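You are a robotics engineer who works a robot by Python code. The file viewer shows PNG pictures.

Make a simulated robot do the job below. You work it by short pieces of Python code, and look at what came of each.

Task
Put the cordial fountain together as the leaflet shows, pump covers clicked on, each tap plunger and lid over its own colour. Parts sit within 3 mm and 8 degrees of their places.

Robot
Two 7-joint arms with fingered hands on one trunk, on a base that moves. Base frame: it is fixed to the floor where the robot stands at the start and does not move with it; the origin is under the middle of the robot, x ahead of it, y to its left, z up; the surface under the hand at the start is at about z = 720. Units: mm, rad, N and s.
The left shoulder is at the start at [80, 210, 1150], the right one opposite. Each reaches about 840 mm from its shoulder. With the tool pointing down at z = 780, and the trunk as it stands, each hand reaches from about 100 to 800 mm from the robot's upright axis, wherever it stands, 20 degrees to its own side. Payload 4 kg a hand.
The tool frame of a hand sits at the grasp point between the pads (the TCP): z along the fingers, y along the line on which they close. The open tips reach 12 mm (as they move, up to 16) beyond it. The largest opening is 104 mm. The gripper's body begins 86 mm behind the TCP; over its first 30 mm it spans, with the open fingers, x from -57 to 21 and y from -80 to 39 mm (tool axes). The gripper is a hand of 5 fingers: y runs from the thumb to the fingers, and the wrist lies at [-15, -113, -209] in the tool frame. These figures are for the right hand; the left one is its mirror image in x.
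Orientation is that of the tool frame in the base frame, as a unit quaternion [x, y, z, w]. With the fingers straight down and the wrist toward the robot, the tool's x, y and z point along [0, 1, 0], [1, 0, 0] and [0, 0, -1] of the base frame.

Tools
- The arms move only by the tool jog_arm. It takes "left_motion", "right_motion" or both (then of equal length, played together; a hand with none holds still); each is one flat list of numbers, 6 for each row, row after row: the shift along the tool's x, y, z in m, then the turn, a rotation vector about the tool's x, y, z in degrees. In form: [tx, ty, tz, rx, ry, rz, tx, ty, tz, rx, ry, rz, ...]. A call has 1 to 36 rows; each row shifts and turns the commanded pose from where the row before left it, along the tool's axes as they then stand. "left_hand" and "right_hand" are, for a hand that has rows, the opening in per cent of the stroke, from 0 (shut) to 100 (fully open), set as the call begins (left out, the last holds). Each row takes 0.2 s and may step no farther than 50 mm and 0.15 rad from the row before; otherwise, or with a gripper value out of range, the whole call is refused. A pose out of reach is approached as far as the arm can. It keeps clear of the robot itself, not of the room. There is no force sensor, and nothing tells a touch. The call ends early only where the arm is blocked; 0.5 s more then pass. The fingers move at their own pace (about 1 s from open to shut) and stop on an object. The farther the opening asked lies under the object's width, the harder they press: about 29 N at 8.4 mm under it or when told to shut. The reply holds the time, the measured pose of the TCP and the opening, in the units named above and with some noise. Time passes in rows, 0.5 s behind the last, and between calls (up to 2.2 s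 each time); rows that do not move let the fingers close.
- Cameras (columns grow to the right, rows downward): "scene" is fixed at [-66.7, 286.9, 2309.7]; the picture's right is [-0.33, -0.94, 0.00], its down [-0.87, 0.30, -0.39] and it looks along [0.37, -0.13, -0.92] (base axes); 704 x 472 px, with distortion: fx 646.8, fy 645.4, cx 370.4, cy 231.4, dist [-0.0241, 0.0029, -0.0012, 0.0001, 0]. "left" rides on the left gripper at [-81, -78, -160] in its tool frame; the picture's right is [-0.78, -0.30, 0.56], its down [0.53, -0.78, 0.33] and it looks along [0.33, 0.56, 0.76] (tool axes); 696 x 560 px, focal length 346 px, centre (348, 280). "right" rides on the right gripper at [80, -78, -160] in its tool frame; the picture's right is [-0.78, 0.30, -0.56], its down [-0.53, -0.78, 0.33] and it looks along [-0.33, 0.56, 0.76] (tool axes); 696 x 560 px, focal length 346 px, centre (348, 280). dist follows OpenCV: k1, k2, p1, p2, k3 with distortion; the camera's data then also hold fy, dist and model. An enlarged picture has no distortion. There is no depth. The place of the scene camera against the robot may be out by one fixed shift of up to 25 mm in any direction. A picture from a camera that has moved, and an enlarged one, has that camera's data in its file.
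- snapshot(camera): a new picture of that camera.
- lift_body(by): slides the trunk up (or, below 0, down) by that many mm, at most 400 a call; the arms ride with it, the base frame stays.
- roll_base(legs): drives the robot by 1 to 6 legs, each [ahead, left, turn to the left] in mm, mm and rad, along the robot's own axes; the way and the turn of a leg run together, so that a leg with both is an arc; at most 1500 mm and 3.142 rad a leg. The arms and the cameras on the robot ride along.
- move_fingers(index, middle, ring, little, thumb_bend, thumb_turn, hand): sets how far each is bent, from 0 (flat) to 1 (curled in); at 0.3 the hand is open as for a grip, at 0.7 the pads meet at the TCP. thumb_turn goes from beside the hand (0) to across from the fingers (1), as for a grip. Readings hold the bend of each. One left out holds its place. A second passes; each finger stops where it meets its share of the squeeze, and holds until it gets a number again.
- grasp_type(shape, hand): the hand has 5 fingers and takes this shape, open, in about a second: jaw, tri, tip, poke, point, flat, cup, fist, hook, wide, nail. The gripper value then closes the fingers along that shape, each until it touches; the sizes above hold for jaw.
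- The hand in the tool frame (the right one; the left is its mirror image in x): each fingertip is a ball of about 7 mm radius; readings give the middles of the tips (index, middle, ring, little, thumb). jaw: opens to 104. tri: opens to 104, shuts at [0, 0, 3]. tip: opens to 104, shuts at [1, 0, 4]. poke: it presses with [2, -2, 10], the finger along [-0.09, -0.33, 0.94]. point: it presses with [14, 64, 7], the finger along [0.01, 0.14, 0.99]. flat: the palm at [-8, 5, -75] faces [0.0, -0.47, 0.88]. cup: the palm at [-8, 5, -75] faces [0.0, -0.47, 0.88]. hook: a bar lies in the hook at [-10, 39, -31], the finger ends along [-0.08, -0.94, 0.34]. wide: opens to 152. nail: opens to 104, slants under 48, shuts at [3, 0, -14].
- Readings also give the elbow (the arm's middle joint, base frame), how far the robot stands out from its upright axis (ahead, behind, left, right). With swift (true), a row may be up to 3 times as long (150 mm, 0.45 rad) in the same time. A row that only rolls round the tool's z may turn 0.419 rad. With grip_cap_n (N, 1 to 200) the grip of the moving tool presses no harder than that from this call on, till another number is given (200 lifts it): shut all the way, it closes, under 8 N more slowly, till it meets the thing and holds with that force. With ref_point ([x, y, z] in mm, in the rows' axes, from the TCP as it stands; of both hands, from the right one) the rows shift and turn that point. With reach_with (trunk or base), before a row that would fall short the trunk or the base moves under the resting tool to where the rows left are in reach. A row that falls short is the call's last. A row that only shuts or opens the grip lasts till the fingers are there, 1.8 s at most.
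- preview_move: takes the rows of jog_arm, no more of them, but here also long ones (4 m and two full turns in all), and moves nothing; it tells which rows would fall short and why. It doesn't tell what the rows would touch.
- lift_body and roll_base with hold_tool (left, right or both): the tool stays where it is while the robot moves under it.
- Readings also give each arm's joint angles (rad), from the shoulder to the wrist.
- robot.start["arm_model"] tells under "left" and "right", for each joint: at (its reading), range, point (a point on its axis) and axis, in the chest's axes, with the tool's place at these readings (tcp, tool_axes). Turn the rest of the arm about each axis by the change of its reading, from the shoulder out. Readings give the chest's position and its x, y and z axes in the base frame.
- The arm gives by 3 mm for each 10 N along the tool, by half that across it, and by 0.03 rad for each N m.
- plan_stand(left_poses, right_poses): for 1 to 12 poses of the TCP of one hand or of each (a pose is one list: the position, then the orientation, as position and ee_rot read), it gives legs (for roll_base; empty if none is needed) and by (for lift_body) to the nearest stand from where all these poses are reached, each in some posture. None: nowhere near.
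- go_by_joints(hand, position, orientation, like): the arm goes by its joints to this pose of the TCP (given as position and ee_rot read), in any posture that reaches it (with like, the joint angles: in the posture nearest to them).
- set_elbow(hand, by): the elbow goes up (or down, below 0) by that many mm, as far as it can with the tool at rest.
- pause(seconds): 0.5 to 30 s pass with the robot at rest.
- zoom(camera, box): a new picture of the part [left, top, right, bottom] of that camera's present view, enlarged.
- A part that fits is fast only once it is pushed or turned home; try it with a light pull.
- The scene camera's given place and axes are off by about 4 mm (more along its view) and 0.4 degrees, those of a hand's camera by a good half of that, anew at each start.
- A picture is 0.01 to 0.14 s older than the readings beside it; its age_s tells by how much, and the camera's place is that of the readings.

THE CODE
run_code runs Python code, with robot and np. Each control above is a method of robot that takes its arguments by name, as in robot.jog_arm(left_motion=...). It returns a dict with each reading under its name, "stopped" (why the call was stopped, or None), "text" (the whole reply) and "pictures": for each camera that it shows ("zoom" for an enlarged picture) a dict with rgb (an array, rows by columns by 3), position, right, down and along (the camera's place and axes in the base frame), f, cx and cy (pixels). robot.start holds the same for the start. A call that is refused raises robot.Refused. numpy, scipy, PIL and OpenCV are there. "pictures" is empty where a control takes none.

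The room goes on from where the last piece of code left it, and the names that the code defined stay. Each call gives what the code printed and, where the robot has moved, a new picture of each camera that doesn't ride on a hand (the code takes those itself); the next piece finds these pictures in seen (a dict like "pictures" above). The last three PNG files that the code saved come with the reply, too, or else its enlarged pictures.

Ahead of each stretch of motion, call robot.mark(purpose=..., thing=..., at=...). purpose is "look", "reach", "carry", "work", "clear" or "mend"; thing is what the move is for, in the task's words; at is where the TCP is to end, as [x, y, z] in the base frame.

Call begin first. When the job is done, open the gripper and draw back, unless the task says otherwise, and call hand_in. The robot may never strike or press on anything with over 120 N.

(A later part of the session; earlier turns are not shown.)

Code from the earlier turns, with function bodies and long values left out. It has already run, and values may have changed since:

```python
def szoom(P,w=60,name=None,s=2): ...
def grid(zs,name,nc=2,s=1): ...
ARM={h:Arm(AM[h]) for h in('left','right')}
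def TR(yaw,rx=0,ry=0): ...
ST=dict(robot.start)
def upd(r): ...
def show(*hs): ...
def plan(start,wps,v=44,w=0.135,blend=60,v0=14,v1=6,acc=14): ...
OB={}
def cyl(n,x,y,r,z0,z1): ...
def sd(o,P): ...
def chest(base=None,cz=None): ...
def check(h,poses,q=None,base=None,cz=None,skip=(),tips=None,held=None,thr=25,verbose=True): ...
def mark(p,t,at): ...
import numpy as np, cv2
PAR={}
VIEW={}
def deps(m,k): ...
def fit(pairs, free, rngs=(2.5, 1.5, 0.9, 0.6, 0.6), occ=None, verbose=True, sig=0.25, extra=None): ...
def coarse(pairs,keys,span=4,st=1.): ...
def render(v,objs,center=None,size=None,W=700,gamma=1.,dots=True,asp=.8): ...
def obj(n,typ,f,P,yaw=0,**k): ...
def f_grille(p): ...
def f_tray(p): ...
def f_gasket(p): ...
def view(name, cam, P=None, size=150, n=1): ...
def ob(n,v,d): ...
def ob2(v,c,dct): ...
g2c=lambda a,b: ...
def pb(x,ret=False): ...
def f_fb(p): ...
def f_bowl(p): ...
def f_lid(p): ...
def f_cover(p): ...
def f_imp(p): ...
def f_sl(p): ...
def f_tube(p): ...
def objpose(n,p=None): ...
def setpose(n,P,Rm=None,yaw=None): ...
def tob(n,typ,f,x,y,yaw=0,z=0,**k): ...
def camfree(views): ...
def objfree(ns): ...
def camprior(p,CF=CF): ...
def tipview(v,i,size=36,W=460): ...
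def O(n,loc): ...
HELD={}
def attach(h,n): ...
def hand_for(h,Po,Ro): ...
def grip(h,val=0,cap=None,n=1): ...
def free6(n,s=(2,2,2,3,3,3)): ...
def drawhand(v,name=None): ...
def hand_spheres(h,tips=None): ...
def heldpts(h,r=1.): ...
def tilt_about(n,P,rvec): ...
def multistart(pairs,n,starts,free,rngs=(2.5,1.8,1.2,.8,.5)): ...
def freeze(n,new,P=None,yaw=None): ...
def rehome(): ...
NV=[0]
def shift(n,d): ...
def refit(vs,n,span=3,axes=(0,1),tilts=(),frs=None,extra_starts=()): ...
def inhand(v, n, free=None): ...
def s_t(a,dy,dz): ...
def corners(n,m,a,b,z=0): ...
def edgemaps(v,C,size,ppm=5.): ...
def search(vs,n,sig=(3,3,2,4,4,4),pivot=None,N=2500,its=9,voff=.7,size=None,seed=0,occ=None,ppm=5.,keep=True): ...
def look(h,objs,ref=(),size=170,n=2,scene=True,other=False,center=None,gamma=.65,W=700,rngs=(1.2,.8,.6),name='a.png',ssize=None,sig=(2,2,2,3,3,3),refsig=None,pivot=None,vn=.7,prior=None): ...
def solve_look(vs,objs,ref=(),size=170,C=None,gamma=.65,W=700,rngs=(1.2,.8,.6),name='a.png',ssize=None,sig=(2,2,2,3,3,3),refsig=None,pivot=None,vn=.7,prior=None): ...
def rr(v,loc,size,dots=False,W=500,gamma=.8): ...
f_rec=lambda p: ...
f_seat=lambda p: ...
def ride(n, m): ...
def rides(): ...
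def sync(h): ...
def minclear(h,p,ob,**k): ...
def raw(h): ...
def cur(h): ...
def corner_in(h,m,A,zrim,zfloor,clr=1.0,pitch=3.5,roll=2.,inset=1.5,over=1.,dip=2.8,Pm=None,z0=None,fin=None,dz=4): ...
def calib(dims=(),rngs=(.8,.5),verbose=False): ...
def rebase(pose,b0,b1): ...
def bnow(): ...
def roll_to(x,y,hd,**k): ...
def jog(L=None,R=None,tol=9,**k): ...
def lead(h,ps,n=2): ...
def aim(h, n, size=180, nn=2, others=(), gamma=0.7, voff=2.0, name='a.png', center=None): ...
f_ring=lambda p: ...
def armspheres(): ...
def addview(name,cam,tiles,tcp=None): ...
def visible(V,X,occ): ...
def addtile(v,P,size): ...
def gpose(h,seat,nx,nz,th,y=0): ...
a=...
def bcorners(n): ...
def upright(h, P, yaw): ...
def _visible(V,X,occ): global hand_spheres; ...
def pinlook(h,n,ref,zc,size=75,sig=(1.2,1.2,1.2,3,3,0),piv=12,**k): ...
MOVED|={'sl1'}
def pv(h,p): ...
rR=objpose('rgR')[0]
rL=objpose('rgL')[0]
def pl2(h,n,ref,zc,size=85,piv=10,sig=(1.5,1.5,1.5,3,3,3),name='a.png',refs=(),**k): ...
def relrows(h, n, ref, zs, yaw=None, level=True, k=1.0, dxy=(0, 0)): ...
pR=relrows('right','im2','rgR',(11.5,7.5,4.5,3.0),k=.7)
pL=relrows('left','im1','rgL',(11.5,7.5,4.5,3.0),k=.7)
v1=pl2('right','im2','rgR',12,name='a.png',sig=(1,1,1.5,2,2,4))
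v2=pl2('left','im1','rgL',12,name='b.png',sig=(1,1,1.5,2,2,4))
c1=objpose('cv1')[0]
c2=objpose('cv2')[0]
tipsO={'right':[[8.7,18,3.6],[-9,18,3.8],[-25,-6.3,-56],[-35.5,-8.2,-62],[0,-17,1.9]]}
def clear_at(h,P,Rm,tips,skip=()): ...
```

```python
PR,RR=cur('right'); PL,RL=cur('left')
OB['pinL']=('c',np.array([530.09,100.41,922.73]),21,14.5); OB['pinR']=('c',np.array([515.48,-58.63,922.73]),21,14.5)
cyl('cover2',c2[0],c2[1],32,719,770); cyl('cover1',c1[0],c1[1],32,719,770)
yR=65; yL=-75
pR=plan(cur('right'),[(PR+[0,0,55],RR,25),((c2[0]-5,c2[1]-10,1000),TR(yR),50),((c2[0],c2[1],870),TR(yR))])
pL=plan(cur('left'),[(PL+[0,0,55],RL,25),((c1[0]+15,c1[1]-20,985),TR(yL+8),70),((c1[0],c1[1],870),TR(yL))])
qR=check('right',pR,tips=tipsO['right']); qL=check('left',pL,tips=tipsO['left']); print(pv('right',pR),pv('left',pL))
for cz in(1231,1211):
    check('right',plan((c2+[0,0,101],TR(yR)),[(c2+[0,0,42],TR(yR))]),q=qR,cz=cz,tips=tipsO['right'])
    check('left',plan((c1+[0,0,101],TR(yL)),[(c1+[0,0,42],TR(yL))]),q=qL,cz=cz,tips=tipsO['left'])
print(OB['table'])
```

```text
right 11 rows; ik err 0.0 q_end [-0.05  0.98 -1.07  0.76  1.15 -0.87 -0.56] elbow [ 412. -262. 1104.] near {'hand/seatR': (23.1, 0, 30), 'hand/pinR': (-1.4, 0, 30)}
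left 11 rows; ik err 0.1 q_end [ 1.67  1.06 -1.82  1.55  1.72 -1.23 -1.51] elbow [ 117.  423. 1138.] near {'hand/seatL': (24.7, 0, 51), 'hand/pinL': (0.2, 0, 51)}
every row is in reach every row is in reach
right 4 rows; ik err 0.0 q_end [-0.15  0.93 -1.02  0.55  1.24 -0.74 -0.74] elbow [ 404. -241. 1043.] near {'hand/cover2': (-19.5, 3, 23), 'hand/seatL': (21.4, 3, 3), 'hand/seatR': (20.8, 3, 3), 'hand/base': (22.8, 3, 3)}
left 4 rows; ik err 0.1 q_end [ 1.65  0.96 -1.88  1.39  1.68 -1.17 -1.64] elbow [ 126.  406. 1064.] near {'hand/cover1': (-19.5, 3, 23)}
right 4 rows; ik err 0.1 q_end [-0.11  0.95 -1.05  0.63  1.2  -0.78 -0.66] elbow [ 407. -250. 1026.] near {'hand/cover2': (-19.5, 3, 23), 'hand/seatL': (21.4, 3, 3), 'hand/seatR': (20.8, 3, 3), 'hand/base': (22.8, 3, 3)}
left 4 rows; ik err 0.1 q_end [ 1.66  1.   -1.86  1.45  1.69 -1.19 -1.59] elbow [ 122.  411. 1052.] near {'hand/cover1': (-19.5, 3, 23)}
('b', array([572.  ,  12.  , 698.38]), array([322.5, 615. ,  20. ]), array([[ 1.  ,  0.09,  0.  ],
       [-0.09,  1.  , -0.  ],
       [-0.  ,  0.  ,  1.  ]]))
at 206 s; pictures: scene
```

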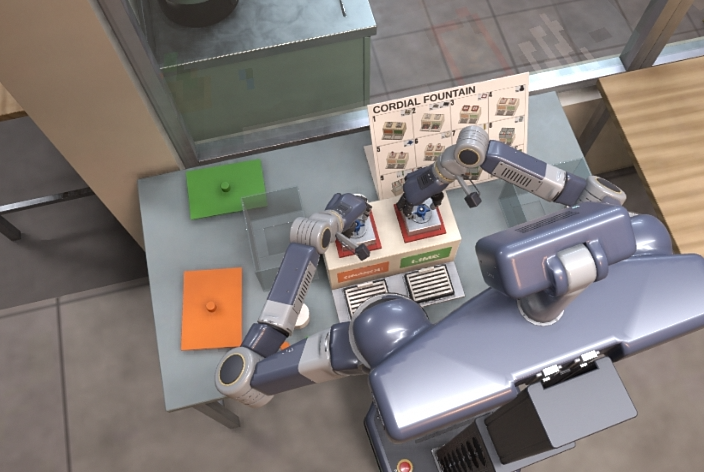

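```python
mark('reach','pump covers',c2+[0,0,42])
jog(L=pL,R=pR,tol=12)
upd(robot.lift_body(by=-55)); show()
vs=look('right',['cv2'],size=130,n=1,other=False,sig=(2.5,2.5,0,0,0,0),center=c2+[0,0,30],name='a.png',vn=1.5,ssize=130)
offR=np.array([PAR[f'{vs[0]}.{i}'] for i in range(3)])
offL,vL=aim('left','cv1',size=130,nn=1,name='b.png',center=c1+[0,0,30],voff=2.5)
print(offR,offL)
```

```text
left at [423.9 295.5 870.1] err [-2.48  1.61  0.1 ] rot err [ 0.27 -0.31  0.4 ] open 38.0
right at [661.   53.3 870.3] err [-2.35 -0.91  0.3 ] rot err [-0.07 -0.34  0.29] open 38.3
left [423.7 296.  816.4] ypr [-74.86   0.06   0.13] open 38.0 tri elbow [111.7, 419.3, 1083.4] q [1.698, 1.061, -1.827, 1.562, 1.709, -1.232, -1.511]
right [660.9  53.7 814.4] ypr [65.1  -0.03 -0.12] open 38.3 tri elbow [412.5, -263.8, 1046.1] q [-0.031, 0.969, -1.089, 0.794, 1.143, -0.864, -0.545]
t 211.0 base [88.8, -50.6, 0.007] chest z 1226.7
search cv2 score 0.75 [ 0.03 -0.06  0.    0.    0.    0.   -0.32 -0.35 -0.06]
R59_/cv2:50/54 0.17  S59_/cv2:36/42 0.15
cv2.x=663.41(+0.02±0.19)  cv2.y=54.19(+0.04±0.12)  R59_.0=-0.41(-0.09±0.61)  R59_.1=-0.38(-0.03±0.51)  R59_.2=-0.01(+0.05±0.72)  R59_.3=0.01(+0.01±0.11)  R59_.4=-0.01(-0.01±0.11)  R59_.5=0.00(+0.00±0.12)
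search cv1 score 0.79 [-1.47 -0.6   1.16  0.    0.    0.  ]
L60_/cv1:89/92 0.16
L60_.0=1.55(+0.08±0.42)  L60_.1=0.54(-0.06±0.41)  L60_.2=-1.54(-0.38±0.50)  L60_.3=-0.00(-0.00±0.09)  L60_.4=-0.02(-0.02±0.09)  L60_.5=-0.00(-0.00±0.10)
[-0.41 -0.38 -0.01] [ 1.55  0.54 -1.54]
at 211 s; pictures: scene, a.png, b.png
```

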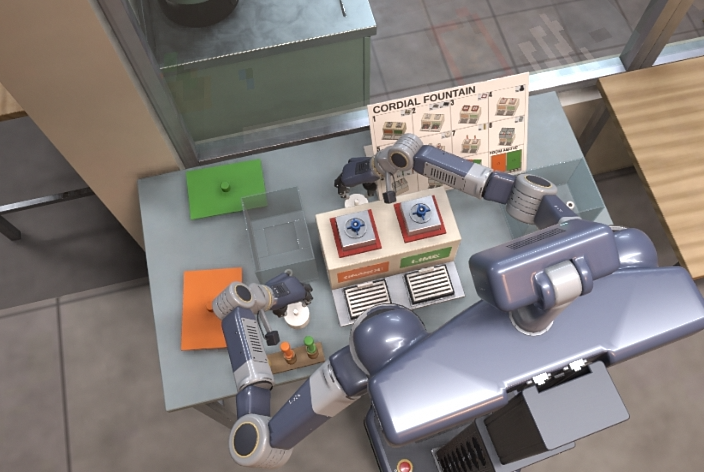

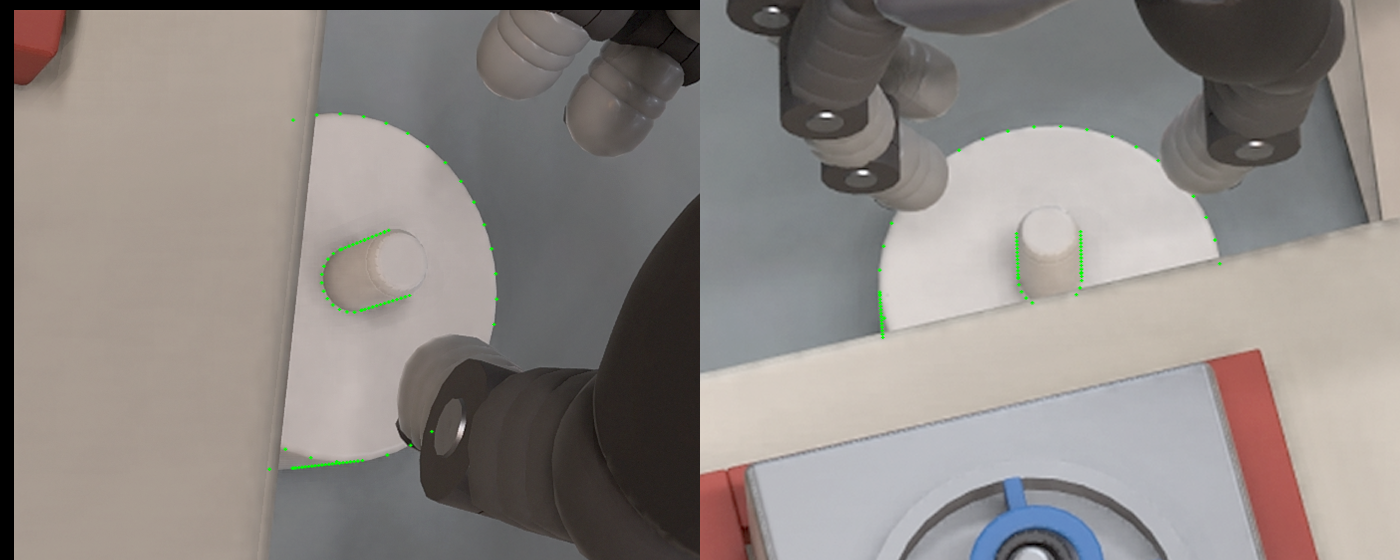

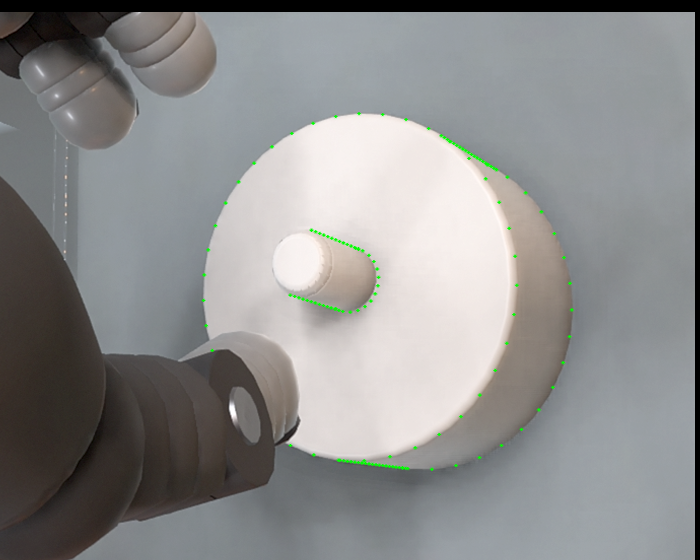

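```python
c2=objpose('cv2')[0]
gR=c2+[0,0,42.3]-offR-TR(yR)@[0,1.8,0]; gL=c1+[0,0,42.3]-offL*[1,1,.6]-TR(yL)@[0,1.8,0]
pR=plan(cur('right'),[(gR+[0,0,25],TR(yR),10),(gR,TR(yR))],v=18,v0=10,v1=4)
pL=plan(cur('left'),[(gL+[0,0,25],TR(yL),10),(gL,TR(yL))],v=18,v0=10,v1=4)
jog(L=pL,R=pR,lh=28,rh=28)
offL2,vL=aim('left','cv1',size=110,nn=1,name='b.png',center=c1+[0,0,30])
P,Rm=cur('left'); print('part in tool',Rm.T@(c1-(P+offL2)))
P,Rm=cur('right'); print('part in tool R',Rm.T@(c2-(P+offR)))
view('S61_','scene',c2+[0,0,30],130); view('R61_','right',c2+[0,0,30],130)
grid([render(v,['cv2'],W=700,gamma=.7,center=c2+[0,0,30],size=130) for v in('S61_','R61_')],'a.png',nc=2); NV[0]=62
```

```text
left at [424.1 294.6 764. ] err [-0.26 -0.49  1.74] rot err [ 0.1  -0.11  0.14] open 29.2
right at [662.7  53.8 765. ] err [-0.36  0.87  3.64] rot err [-0.03 -0.12  0.1 ] open 27.5
search cv1 score 0.74 [-0.76 -0.14  0.83  0.    0.    0.  ]
L61_/cv1:71/75 0.17
L61_.0=0.75(-0.01±0.40)  L61_.1=0.17(+0.03±0.38)  L61_.2=-0.88(-0.05±0.63)  L61_.3=0.00(+0.00±0.09)  L61_.4=-0.01(-0.01±0.09)  L61_.5=0.00(+0.00±0.10)
part in tool [ 1.28  1.24 44.08]
part in tool R [-0.61  1.22 45.94]
at 212 s; pictures: scene, b.png, a.png
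```

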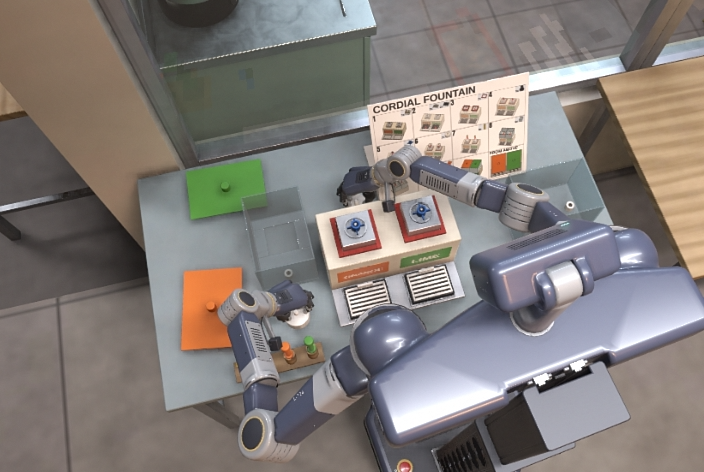

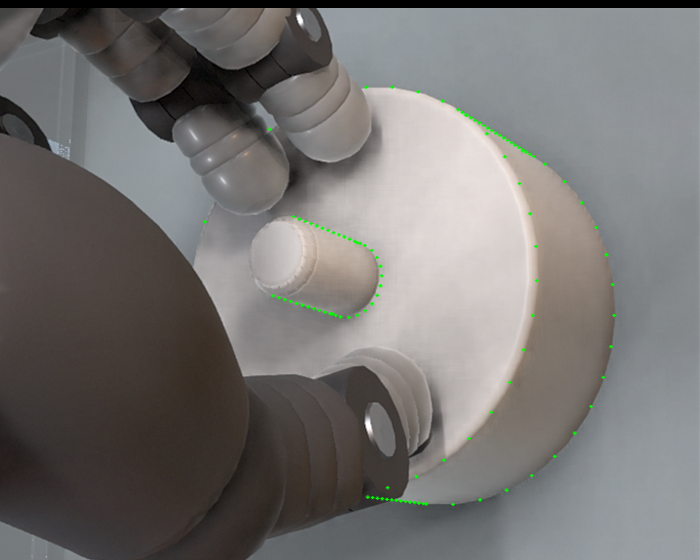

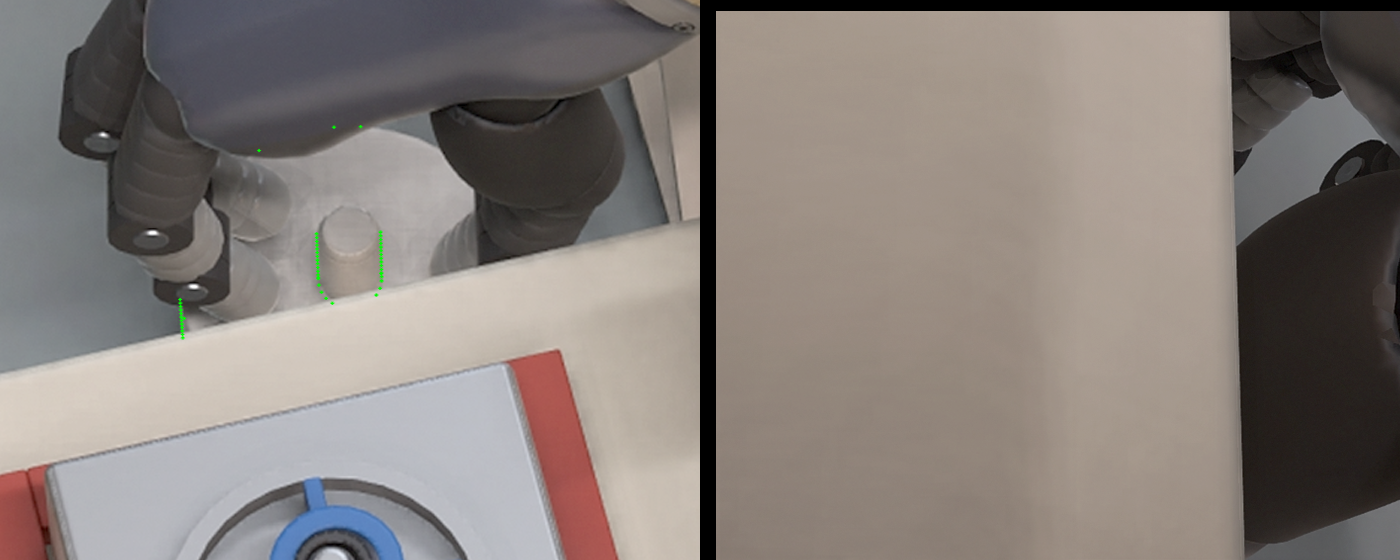

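```python
def avg(n=6):
    rs=[robot.snapshot(camera='left') for _ in range(n)]
    return {h:np.array([r[h+'_position'] for r in rs]) for h in('left','right')}
r=robot.snapshot(camera='left'); print([k for k in r.keys()])
a=avg(); print(a['right'],a['right'].mean(0),a['left'].mean(0),a['left'].std(0))
```

```text
['stopped', 'text', 'taken', 'pictures']
Traceback (most recent call last):
  File "code115", line 5, in <module>
    a=avg(); print(a['right'],a['right'].mean(0),a['left'].mean(0),a['left'].std(0))
  File "code115", line 3, in avg
    return {h:np.array([r[h+'_position'] for r in rs]) for h in('left','right')}
                        ~^^^^^^^^^^^^^^^
KeyError: 'left_position'
at 212 s; pictures: none, as the robot has not moved
```

```python
for i in range(4):
    c=robot.snapshot(camera='right')['pictures']['right']; print(c['position'], np.array(c['position'])-cur('right')[1]@[80,-78,-160])
print(ST['right_fingertips'],ST['right_joint angles'])
c,Rb=chest(); print(Rb@ARM['right'].fk(np.array(ST['right_joint angles']))[0]+c)
szoom(O('fb',(0,0,159))+[30,0,0],w=110,name='a.png')
```

```text
[558.   16.4 922.9] [663.7   52.83 762.95]
[558.   16.4 922.9] [663.7   52.83 762.95]
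[558.   16.4 922.9] [663.7   52.83 762.95]
[558.   16.4 922.9] [663.7   52.83 762.95]
[[8.1, 21.1, 4.2], [-9.0, 21.0, 3.7], [-24.6, -6.8, -55.2], [-36.0, -7.9, -61.2], [1.5, -19.2, 2.2]] [-0.117, 0.929, -1.037, 0.607, 1.203, -0.759, -0.693]
[662.64  52.12 764.51]
at 212 s; pictures: a.png
```

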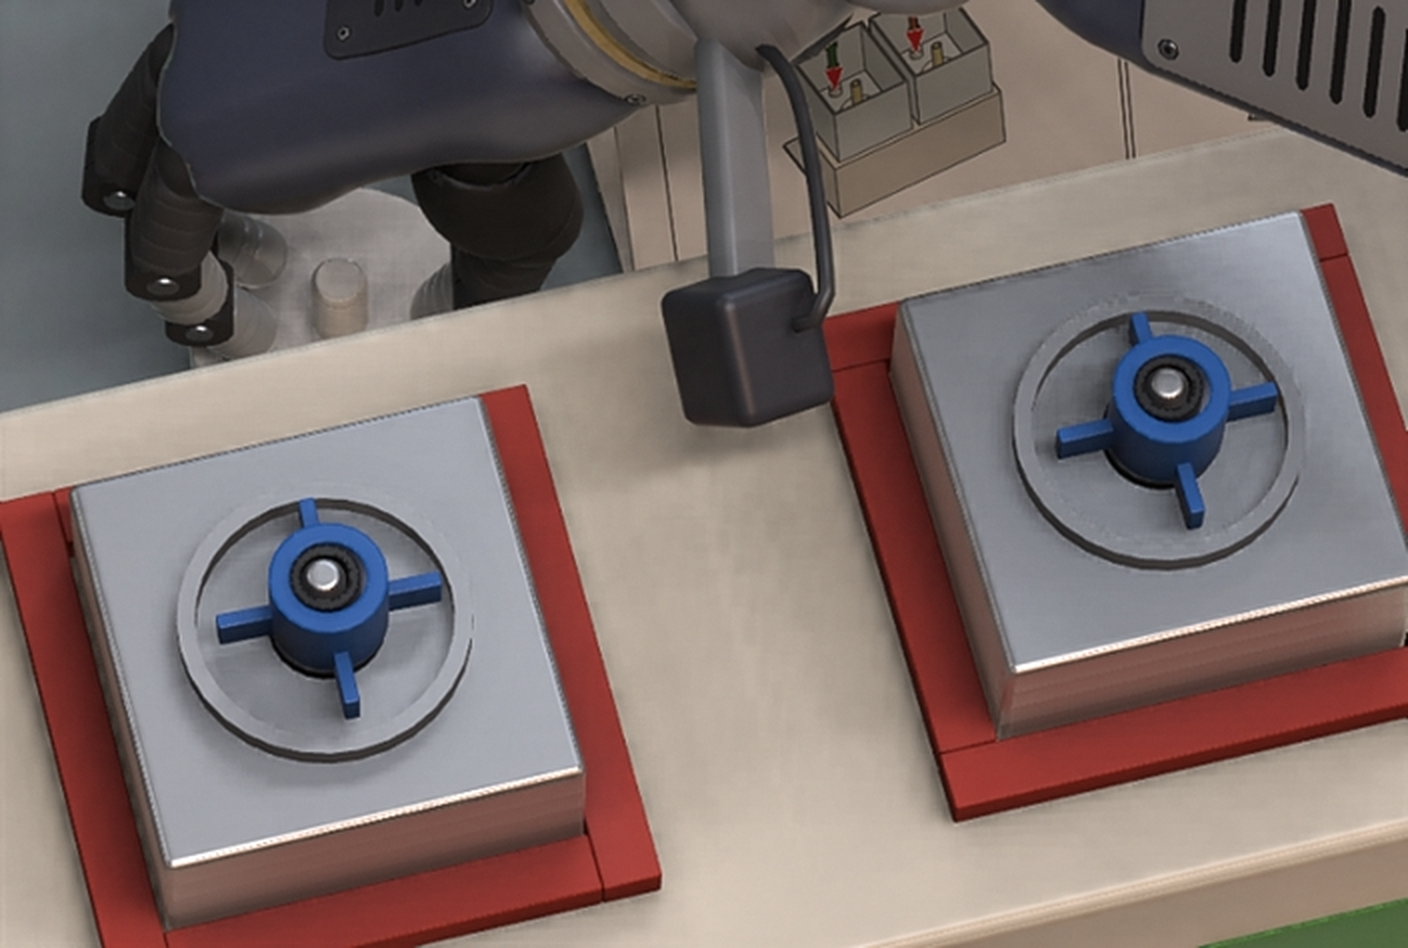

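```python
upd(robot.jog_arm(right_motion=[-0.0003,0,0.0018,0,0,0]+[0.]*24,left_motion=[0.001,0,0.0015,0,0,0]+[0.]*24,right_hand=0,left_hand=0,grip_cap_n=12))
show(); print(ST['right_fingertips'],ST['left_fingertips'])
vs=look('left',['cv1'],size=110,n=1,scene=True,sig=(1.5,1.5,.7,2,2,0),name='b.png',center=c1+[0,0,30],ssize=110)
vs=look('right',['cv2'],size=110,n=1,scene=True,sig=None,name='a.png',center=c2+[0,0,30],ssize=110,prior=(1,1,0,0,0,0))
for h,n in(('right','cv2'),('left','cv1')):
    attach(h,n); print(h,HELD[h][1],HELD[h][2][:,2])
```

```text
left [423.6 295.7 764.6] ypr [-74.98   0.01  -0.04] open 2.5 tri elbow [121.3, 404.9, 1058.6] q [1.667, 0.965, -1.866, 1.424, 1.656, -1.189, -1.607]
right [664.6  51.5 764.1] ypr [64.9   0.06 -0.1 ] open 2.3 tri elbow [402.1, -248.4, 1034.9] q [-0.12, 0.934, -1.037, 0.599, 1.203, -0.763, -0.691]
t 214.0 base [88.7, -50.6, 0.007] chest z 1225.7
[[8.7, 13.2, 4.5], [-9.0, 11.0, 4.1], [-24.6, -6.8, -55.2], [-36.0, -7.9, -61.2], [-0.1, -12.3, 4.7]] [[-9.0, 7.1, 4.6], [7.5, 12.5, 4.8], [24.9, -7.1, -56.0], [36.1, -7.3, -61.9], [0.6, -15.6, 4.3]]
search cv1 score 0.72 [ 0.08 -0.79  0.86 -0.07  0.19  0.    0.55  1.18 -0.03]
L63_/cv1:68/69 0.20  S63_/cv1:61/64 0.19
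cv1.x=426.27(-0.19±0.23)  cv1.y=293.15(+0.04±0.14)  cv1.z=1.07(+0.20±0.58)  cv1.rx=0.01(+0.08±0.26)  cv1.ry=0.35(+0.17±0.32)  L63_.0=0.59(+0.04±0.41)  L63_.1=1.17(-0.01±0.40)  L63_.2=-0.18(-0.15±0.58)  L63_.3=0.00(+0.00±0.10)  L63_.4=0.01(+0.01±0.10)  L63_.5=0.00(+0.00±0.11)
S64_/cv2:13/30 0.31
cv2.x=663.30(-0.11±0.46)  cv2.y=54.13(-0.06±0.24)  R64_.0=0.00(+0.00±0.70)  R64_.1=0.00(+0.00±0.70)  R64_.2=0.00(+0.00±0.70)  R64_.3=0.00(+0.00±0.12)  R64_.4=0.00(+0.00±0.12)  R64_.5=0.00(+0.00±0.12)
right [ 2.37  1.88 45.05] [-0. -0. -1.]
left [ 1.94  3.16 44.49] [ 0.01  0.   -1.  ]
at 214 s; pictures: scene, b.png, a.png
```

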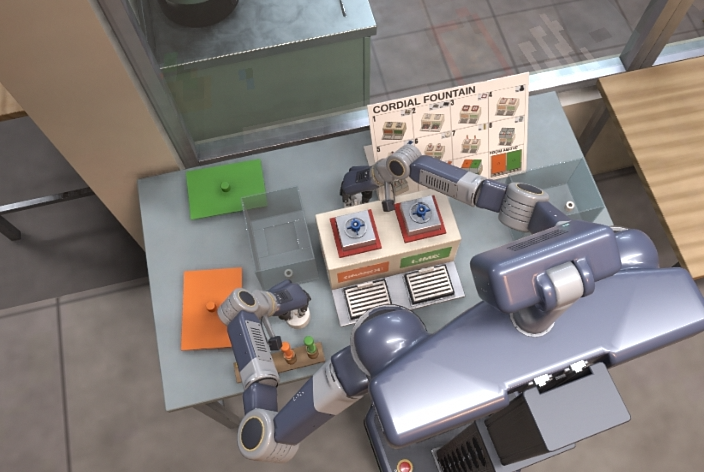

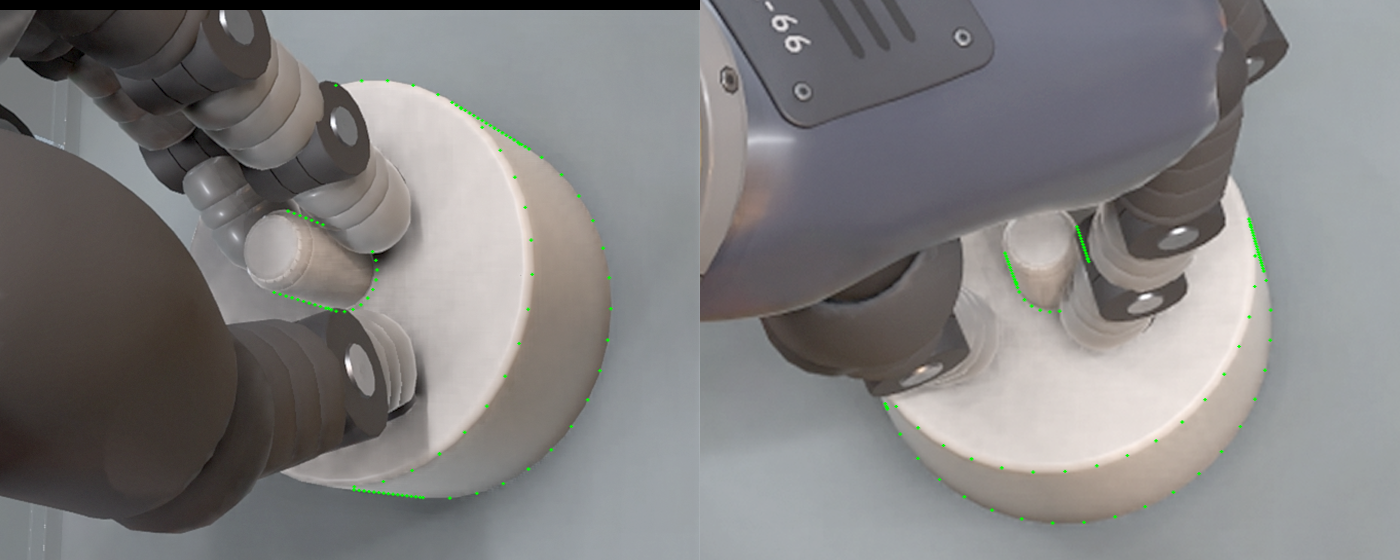

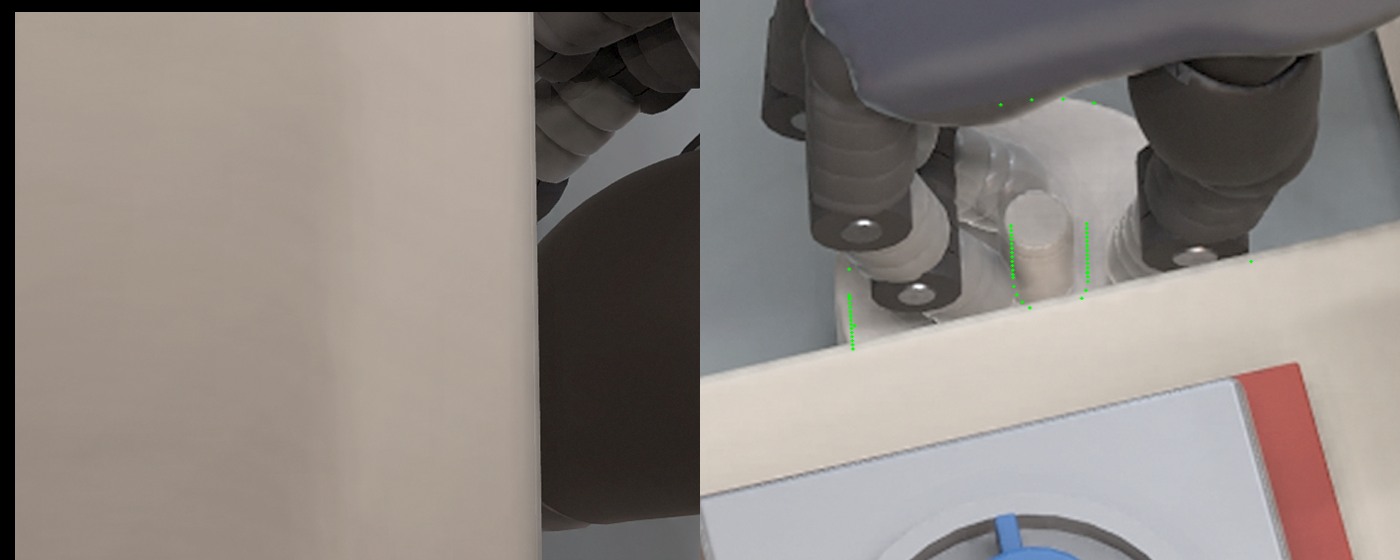

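```python
upd(robot.jog_arm(right_motion=[0,0,-0.003,0,0,0]*2+[0.]*18,left_motion=[0,0,-0.0026,0,0,0]*2+[0.]*18,right_hand=0,left_hand=0,grip_cap_n=12))
show(); print(ST['right_fingertips'],ST['left_fingertips'])
vs=look('left',['cv1'],size=110,n=1,scene=True,sig=(1.5,1.5,.7,2,2,0),name='b.png',center=c1+[0,0,30],ssize=110)
vs=look('scene',['cv2'],size=110,n=1,scene=False,sig=(1.5,1.5,0,0,0,0),name='a.png',center=c2+[0,0,30],ssize=110)
```

```text
left [424.6 294.6 764.6] ypr [-74.98   0.01  -0.04] open 1.5 tri elbow [121.2, 409.2, 1057.7] q [1.669, 0.962, -1.864, 1.424, 1.662, -1.194, -1.613]
right [662.6  53.  765.7] ypr [64.9   0.06 -0.1 ] open 4.6 tri elbow [403.1, -248.3, 1036.5] q [-0.113, 0.929, -1.038, 0.616, 1.194, -0.763, -0.682]
t 215.5 base [88.8, -50.6, 0.007] chest z 1226.0
[[9.6, 12.5, 4.0], [-8.7, 6.9, 2.3], [-24.9, -5.8, -64.9], [-36.9, -4.5, -70.5], [0.8, -6.4, 2.1]] [[-8.1, 0.7, 3.0], [8.7, 12.1, 4.1], [24.8, -5.9, -64.1], [37.3, -6.0, -69.3], [-1.1, -6.3, 2.8]]
search cv1 score 0.81 [ 1.02 -3.11  0.54  0.57  0.38  0.    0.56 -0.26  0.05]
L65_/cv1:53/53 0.10  S65_/cv1:48/49 0.15
cv1.x=427.32(+0.04±0.24)  cv1.y=289.90(-0.14±0.15)  cv1.z=1.74(+0.13±0.57)  cv1.rx=0.55(-0.03±0.30)  cv1.ry=0.54(-0.18±0.33)  L65_.0=0.68(+0.13±0.41)  L65_.1=-0.34(-0.09±0.41)  L65_.2=-0.02(-0.06±0.57)  L65_.3=-0.01(-0.01±0.10)  L65_.4=0.00(+0.00±0.10)  L65_.5=-0.00(-0.00±0.11)
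search cv2 score 0.66 [5.22 2.02 0.   0.   0.   0.  ]
S66_/cv2:21/27 0.28
cv2.x=668.58(+0.06±0.89)  cv2.y=56.19(+0.04±0.29)
at 215 s; pictures: scene, b.png, a.png
```

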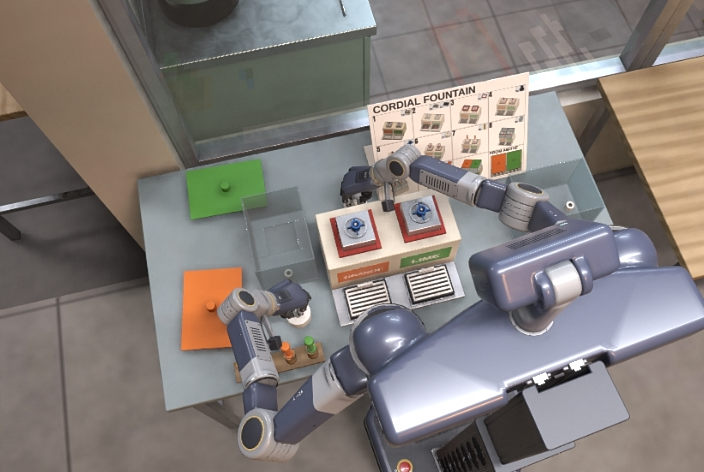

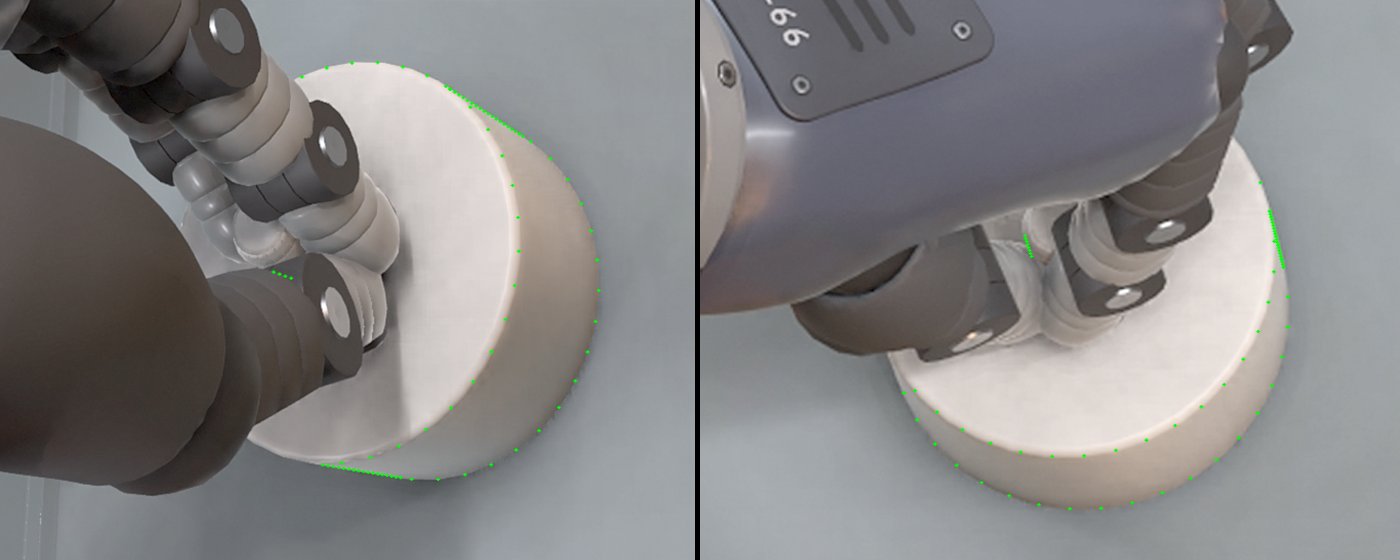

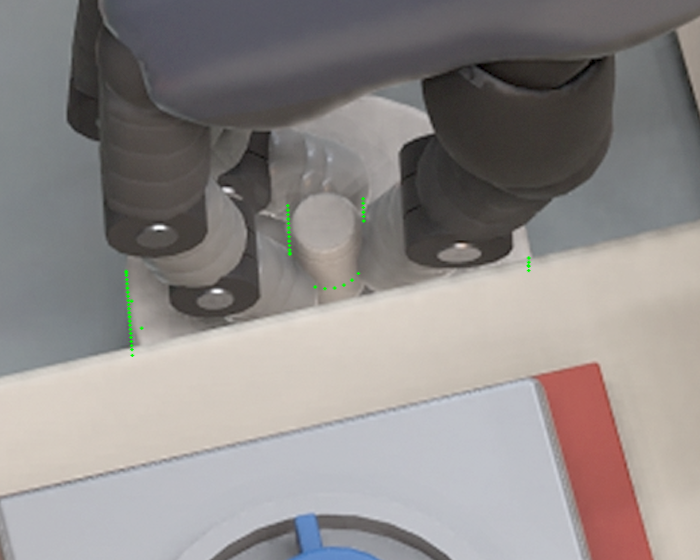

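```python
setpose('cv2',np.r_[cur('right')[0][:2]+(cur('right')[1]@[1,4.8,0])[:2],720],yaw=0)
attach('right','cv2'); attach('left','cv1')
for n in('cv1','cv2'): MOVED.add(n) if isinstance(MOVED,set) else MOVED.append(n)
for k in('cover1','cover2'): OB.pop(k,None)
mark('carry','pump covers',rR+[0,0,45])
upd(robot.lift_body(by=80)); show(); print(ST['right_fingertips'],ST['left_fingertips'])
sync('left'); sync('right')
vs=look('left',['cv1'],size=110,n=1,scene=True,sig=(1.5,1.5,1,3,3,0),name='b.png',center=O('cv1',(0,0,30)),ssize=110,pivot=O('cv1',(0,0,40)))
vs=look('right',['cv2'],size=110,n=1,scene=True,sig=(1.5,1.5,1,3,3,0),name='a.png',center=O('cv2',(0,0,30)),ssize=110,pivot=O('cv2',(0,0,40)))
for h,n in(('right','cv2'),('left','cv1')):
    attach(h,n); print(h,HELD[h][1],HELD[h][2][:,2])
```

```text
left [425.1 295.1 843.4] ypr [-74.98   0.01  -0.04] open 2.6 tri elbow [121.7, 405.6, 1140.3] q [1.663, 0.97, -1.876, 1.422, 1.676, -1.18, -1.616]
right [663.3  52.  846. ] ypr [64.9   0.06 -0.1 ] open 4.5 tri elbow [405.6, -248.5, 1119.4] q [-0.11, 0.934, -1.056, 0.616, 1.21, -0.761, -0.681]
t 217.0 base [88.8, -50.6, 0.007] chest z 1307.1
[[9.6, 12.5, 4.0], [-9.4, 6.6, 3.2], [-25.8, -5.7, -66.1], [-37.0, -5.3, -70.9], [0.8, -6.4, 2.1]] [[-6.9, -1.7, 2.4], [8.7, 12.3, 3.3], [25.5, -4.6, -64.7], [36.9, -6.4, -69.7], [-0.5, -7.9, 3.1]]
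search cv1 score 0.86 [-0.31  0.02  0.45  0.22 -0.33  0.    0.09  0.73 -0.1 ]
L67_/cv1:54/55 0.11  S67_/cv1:50/52 0.15
cv1.x=427.75(+0.01±0.26)  cv1.y=290.64(+0.07±0.14)  cv1.z=80.91(-0.08±0.70)  cv1.rx=0.90(+0.14±0.30)  cv1.ry=0.27(+0.05±0.32)  L67_.0=0.12(+0.03±0.41)  L67_.1=0.78(+0.06±0.41)  L67_.2=-0.01(+0.09±0.60)  L67_.3=0.01(+0.01±0.10)  L67_.4=0.00(+0.00±0.10)  L67_.5=0.00(+0.00±0.11)
search cv2 score 0.73 [ 0.25  0.67 -0.44 -2.38  0.31  0.   -0.23  0.14  0.08]
R68_/cv2:65/67 0.14  S68_/cv2:58/69 0.20
cv2.x=664.40(-0.07±0.36)  cv2.y=55.90(+0.12±0.19)  cv2.z=80.97(+0.11±0.65)  cv2.rx=-2.30(+0.08±0.29)  cv2.ry=0.39(+0.09±0.36)  R68_.0=-0.25(-0.02±0.43)  R68_.1=0.19(+0.04±0.39)  R68_.2=0.05(-0.02±0.58)  R68_.3=-0.00(-0.00±0.11)  R68_.4=-0.00(-0.00±0.10)  R68_.5=0.00(+0.00±0.12)
right [ 0.74  4.05 45.98] [ 0.01  0.04 -1.  ]
left [ 1.43  5.   43.45] [-0.    0.02 -1.  ]
at 217 s; pictures: scene, b.png, a.png
```

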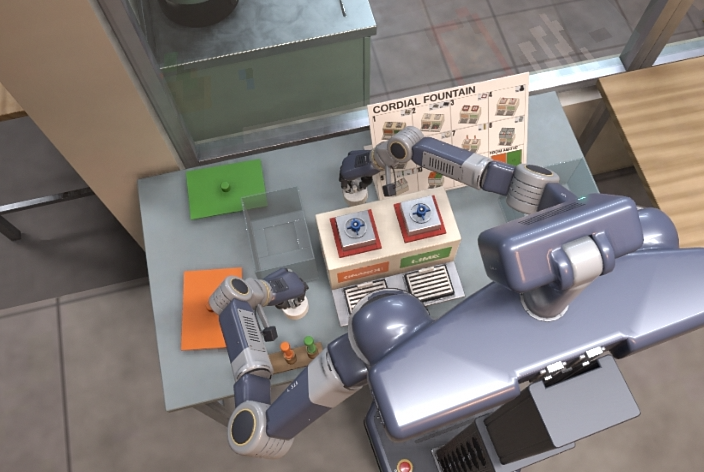

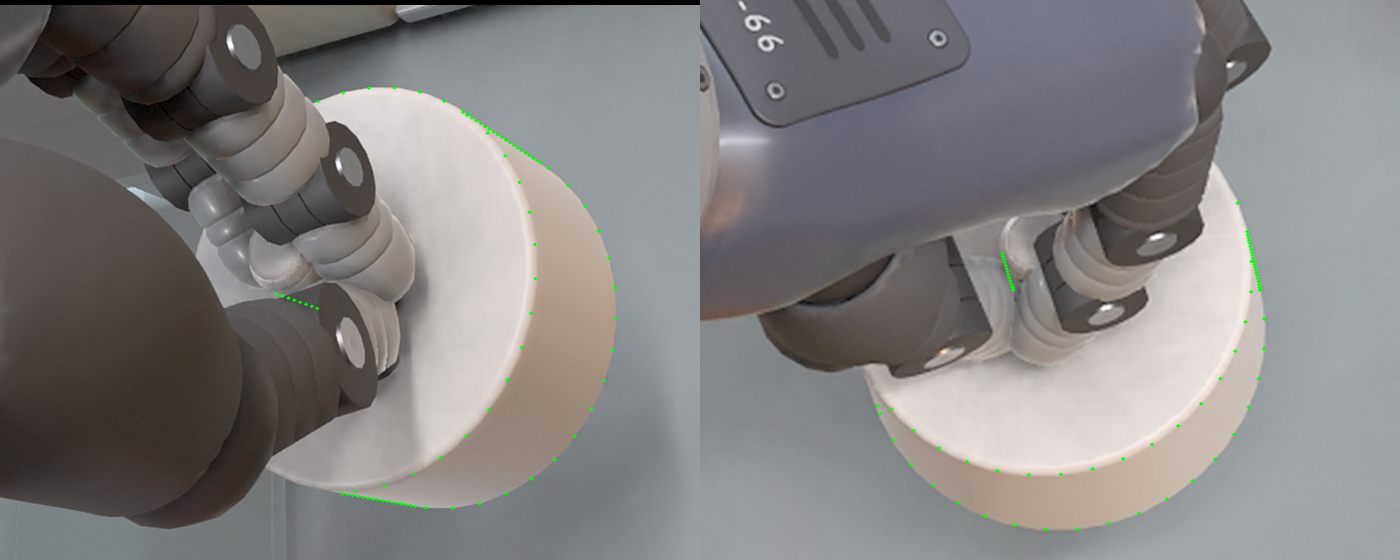

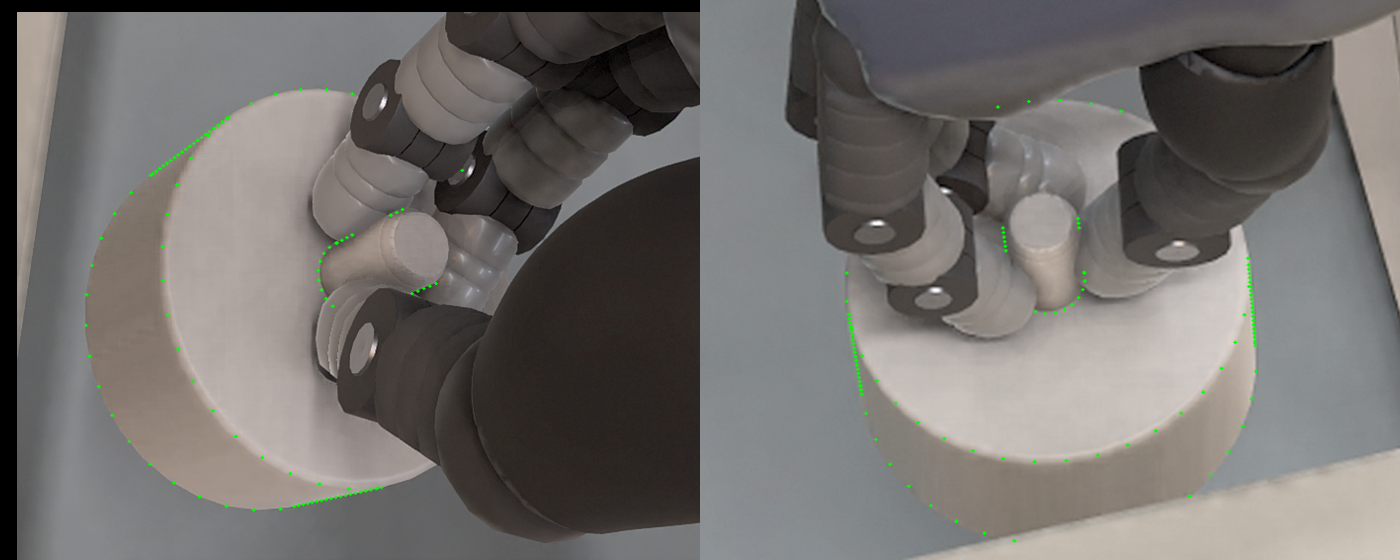

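```python
PR,RR=cur('right'); PL,RL=cur('left')
eR=upright('right',rR+[0,0,14],72); eL=upright('left',rL+[0,0,14],-62)
pR=plan(cur('right'),[((PR[0],PR[1]-3,1022),RR,55),(eR[0]+[0,0,48],eR[1],25),eR],v=36)
pL=plan(cur('left'),[((PL[0],PL[1]-10,1000),RL,80),(eL[0]+[0,0,48],eL[1],25),eL],v=36)
check('right',pR,held=heldpts('right')); check('left',pL,held=heldpts('left'))
jog(L=pL,R=pR,tol=12); sync('right'); sync('left')
v1=pl2('right','cv2','rgR',25,size=120,piv=40,name='a.png',sig=(1.5,1.5,1.5,2,2,0),refs=['seR']); v2=pl2('left','cv1','rgL',25,size=120,piv=40,name='b.png',sig=(1.5,1.5,1.5,2,2,0),refs=['seL'])
print(ST['right_fingertips'],ST['left_fingertips'])
```

```text
right 14 rows; ik err 0.1 q_end [ 0.7   0.72 -1.32  1.74  1.03 -1.25 -0.46] elbow [ 306. -397. 1076.] near {'held/pinR': (9.7, 13, 47), 'held/seatR': (13.3, 13, 29), 'hand/pinR': (24.7, 13, 23)}
left 13 rows; ik err 0.1 q_end [ 1.13  1.15 -1.73  1.78  1.43 -0.92 -0.51] elbow [ 264.  419. 1185.] near {'held/pinL': (9.7, 12, 38), 'held/seatL': (13.3, 12, 42), 'hand/pinL': (21.9, 12, 51)}
left at [526.1 104.5 972. ] err [-0.06 -0.29  1.59] rot err [0.33 0.07 0.02] open 0.7
right at [515.1 -62.6 972.2] err [ 0.31  1.91 -0.63] rot err [0.11 0.38 0.06] open 2.9
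search rgR score 0.68 [ 0.    0.    0.    0.    0.    0.   -0.23  1.79  0.31  0.11  1.47 -0.91]
search seR score 0.51 [ 0.    0.    0.    0.    0.    0.   -0.18 -1.67  0.91 -0.06  0.06  1.85]
search cv2 score 0.73 [-0.86 -0.61  1.5   0.3  -0.17  0.   -0.33  0.78 -0.3  -0.19 -0.1  -0.25]
R69_/cv2:60/66 0.25  R69_/rgR:12/18 0.29  R69_/seR:76/81 0.17  S69_/cv2:69/73 0.18  S69_/rgR:10/10 0.19  S69_/seR:88/113 0.30  L69_/cv2:59/68 0.16  L69_/rgR:30/37 0.23  L69_/seR:64/69 0.13
cv2.x=515.07(+0.14±0.14)  cv2.y=-57.11(-0.02±0.14)  cv2.z=208.54(-0.33±0.25)  cv2.rx=0.66(+0.33±0.27)  cv2.ry=-0.02(+0.01±0.26)  R69_.0=-1.09(-0.35±0.42)  R69_.1=0.28(-0.62±0.43)  R69_.2=1.94(+1.02±0.48)  R69_.3=-0.03(-0.03±0.10)  R69_.4=0.01(+0.01±0.10)  R69_.5=-0.02(-0.02±0.10)  L69_.0=0.02(+0.16±0.52)  L69_.1=1.53(+0.10±0.48)  L69_.2=0.73(+0.04±0.59)  L69_.3=-0.01(-0.01±0.10)  L69_.4=-0.02(-0.02±0.10)  L69_.5=-0.04(-0.04±0.10)
cv2 bottom rel [-0.41  1.52 14.54] tilt 0.7 -0.0 yaw 7.1
search rgL score 0.58 [0.   0.   0.   0.   0.   0.   0.61 0.31 0.69 0.07 1.48 0.68]
search seL score 0.66 [ 0.    0.    0.    0.    0.    0.   -0.68  1.14 -0.98 -0.15 -0.93 -0.67]
search cv1 score 0.80 [-0.81 -0.11 -0.92 -0.38  0.78  0.    0.31 -0.27 -0.21 -0.24  0.42 -0.44]
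L70_/cv1:56/57 0.18  L70_/rgL:8/8 0.24  L70_/seL:71/72 0.11  S70_/cv1:24/25 0.11  S70_/seL:65/77 0.18  R70_/cv1:65/80 0.12  R70_/rgL:19/44 0.31  R70_/seL:60/74 0.18
cv1.x=528.89(+0.23±0.16)  cv1.y=99.83(-0.01±0.15)  cv1.z=207.82(-0.85±0.24)  cv1.rx=-0.39(-0.12±0.30)  cv1.ry=0.91(+0.10±0.31)  L70_.0=0.16(-0.07±0.43)  L70_.1=1.49(+0.31±0.45)  L70_.2=-0.26(+0.24±0.43)  L70_.3=0.00(+0.00±0.10)  L70_.4=0.04(+0.04±0.11)  L70_.5=-0.03(-0.03±0.10)  R70_.0=0.13(+0.45±0.56)  R70_.1=1.16(+0.20±0.56)  R70_.2=-1.30(-0.87±0.64)  R70_.3=0.01(+0.01±0.10)  R70_.4=-0.02(-0.02±0.10)  R70_.5=0.02(+0.02±0.10)
cv1 bottom rel [-1.2  -0.58 13.82] tilt -0.4 0.9 yaw 13.0
[[10.0, 11.9, 3.7], [-9.4, 6.6, 3.2], [-25.3, -3.2, -64.7], [-37.0, -5.3, -70.9], [0.8, -6.4, 2.1]] [[-6.9, -2.0, 1.3], [7.8, 12.5, 3.9], [25.5, -4.6, -64.7], [36.9, -6.4, -69.7], [-0.5, -7.3, 3.0]]
at 220 s; pictures: scene, a.png, b.png
```

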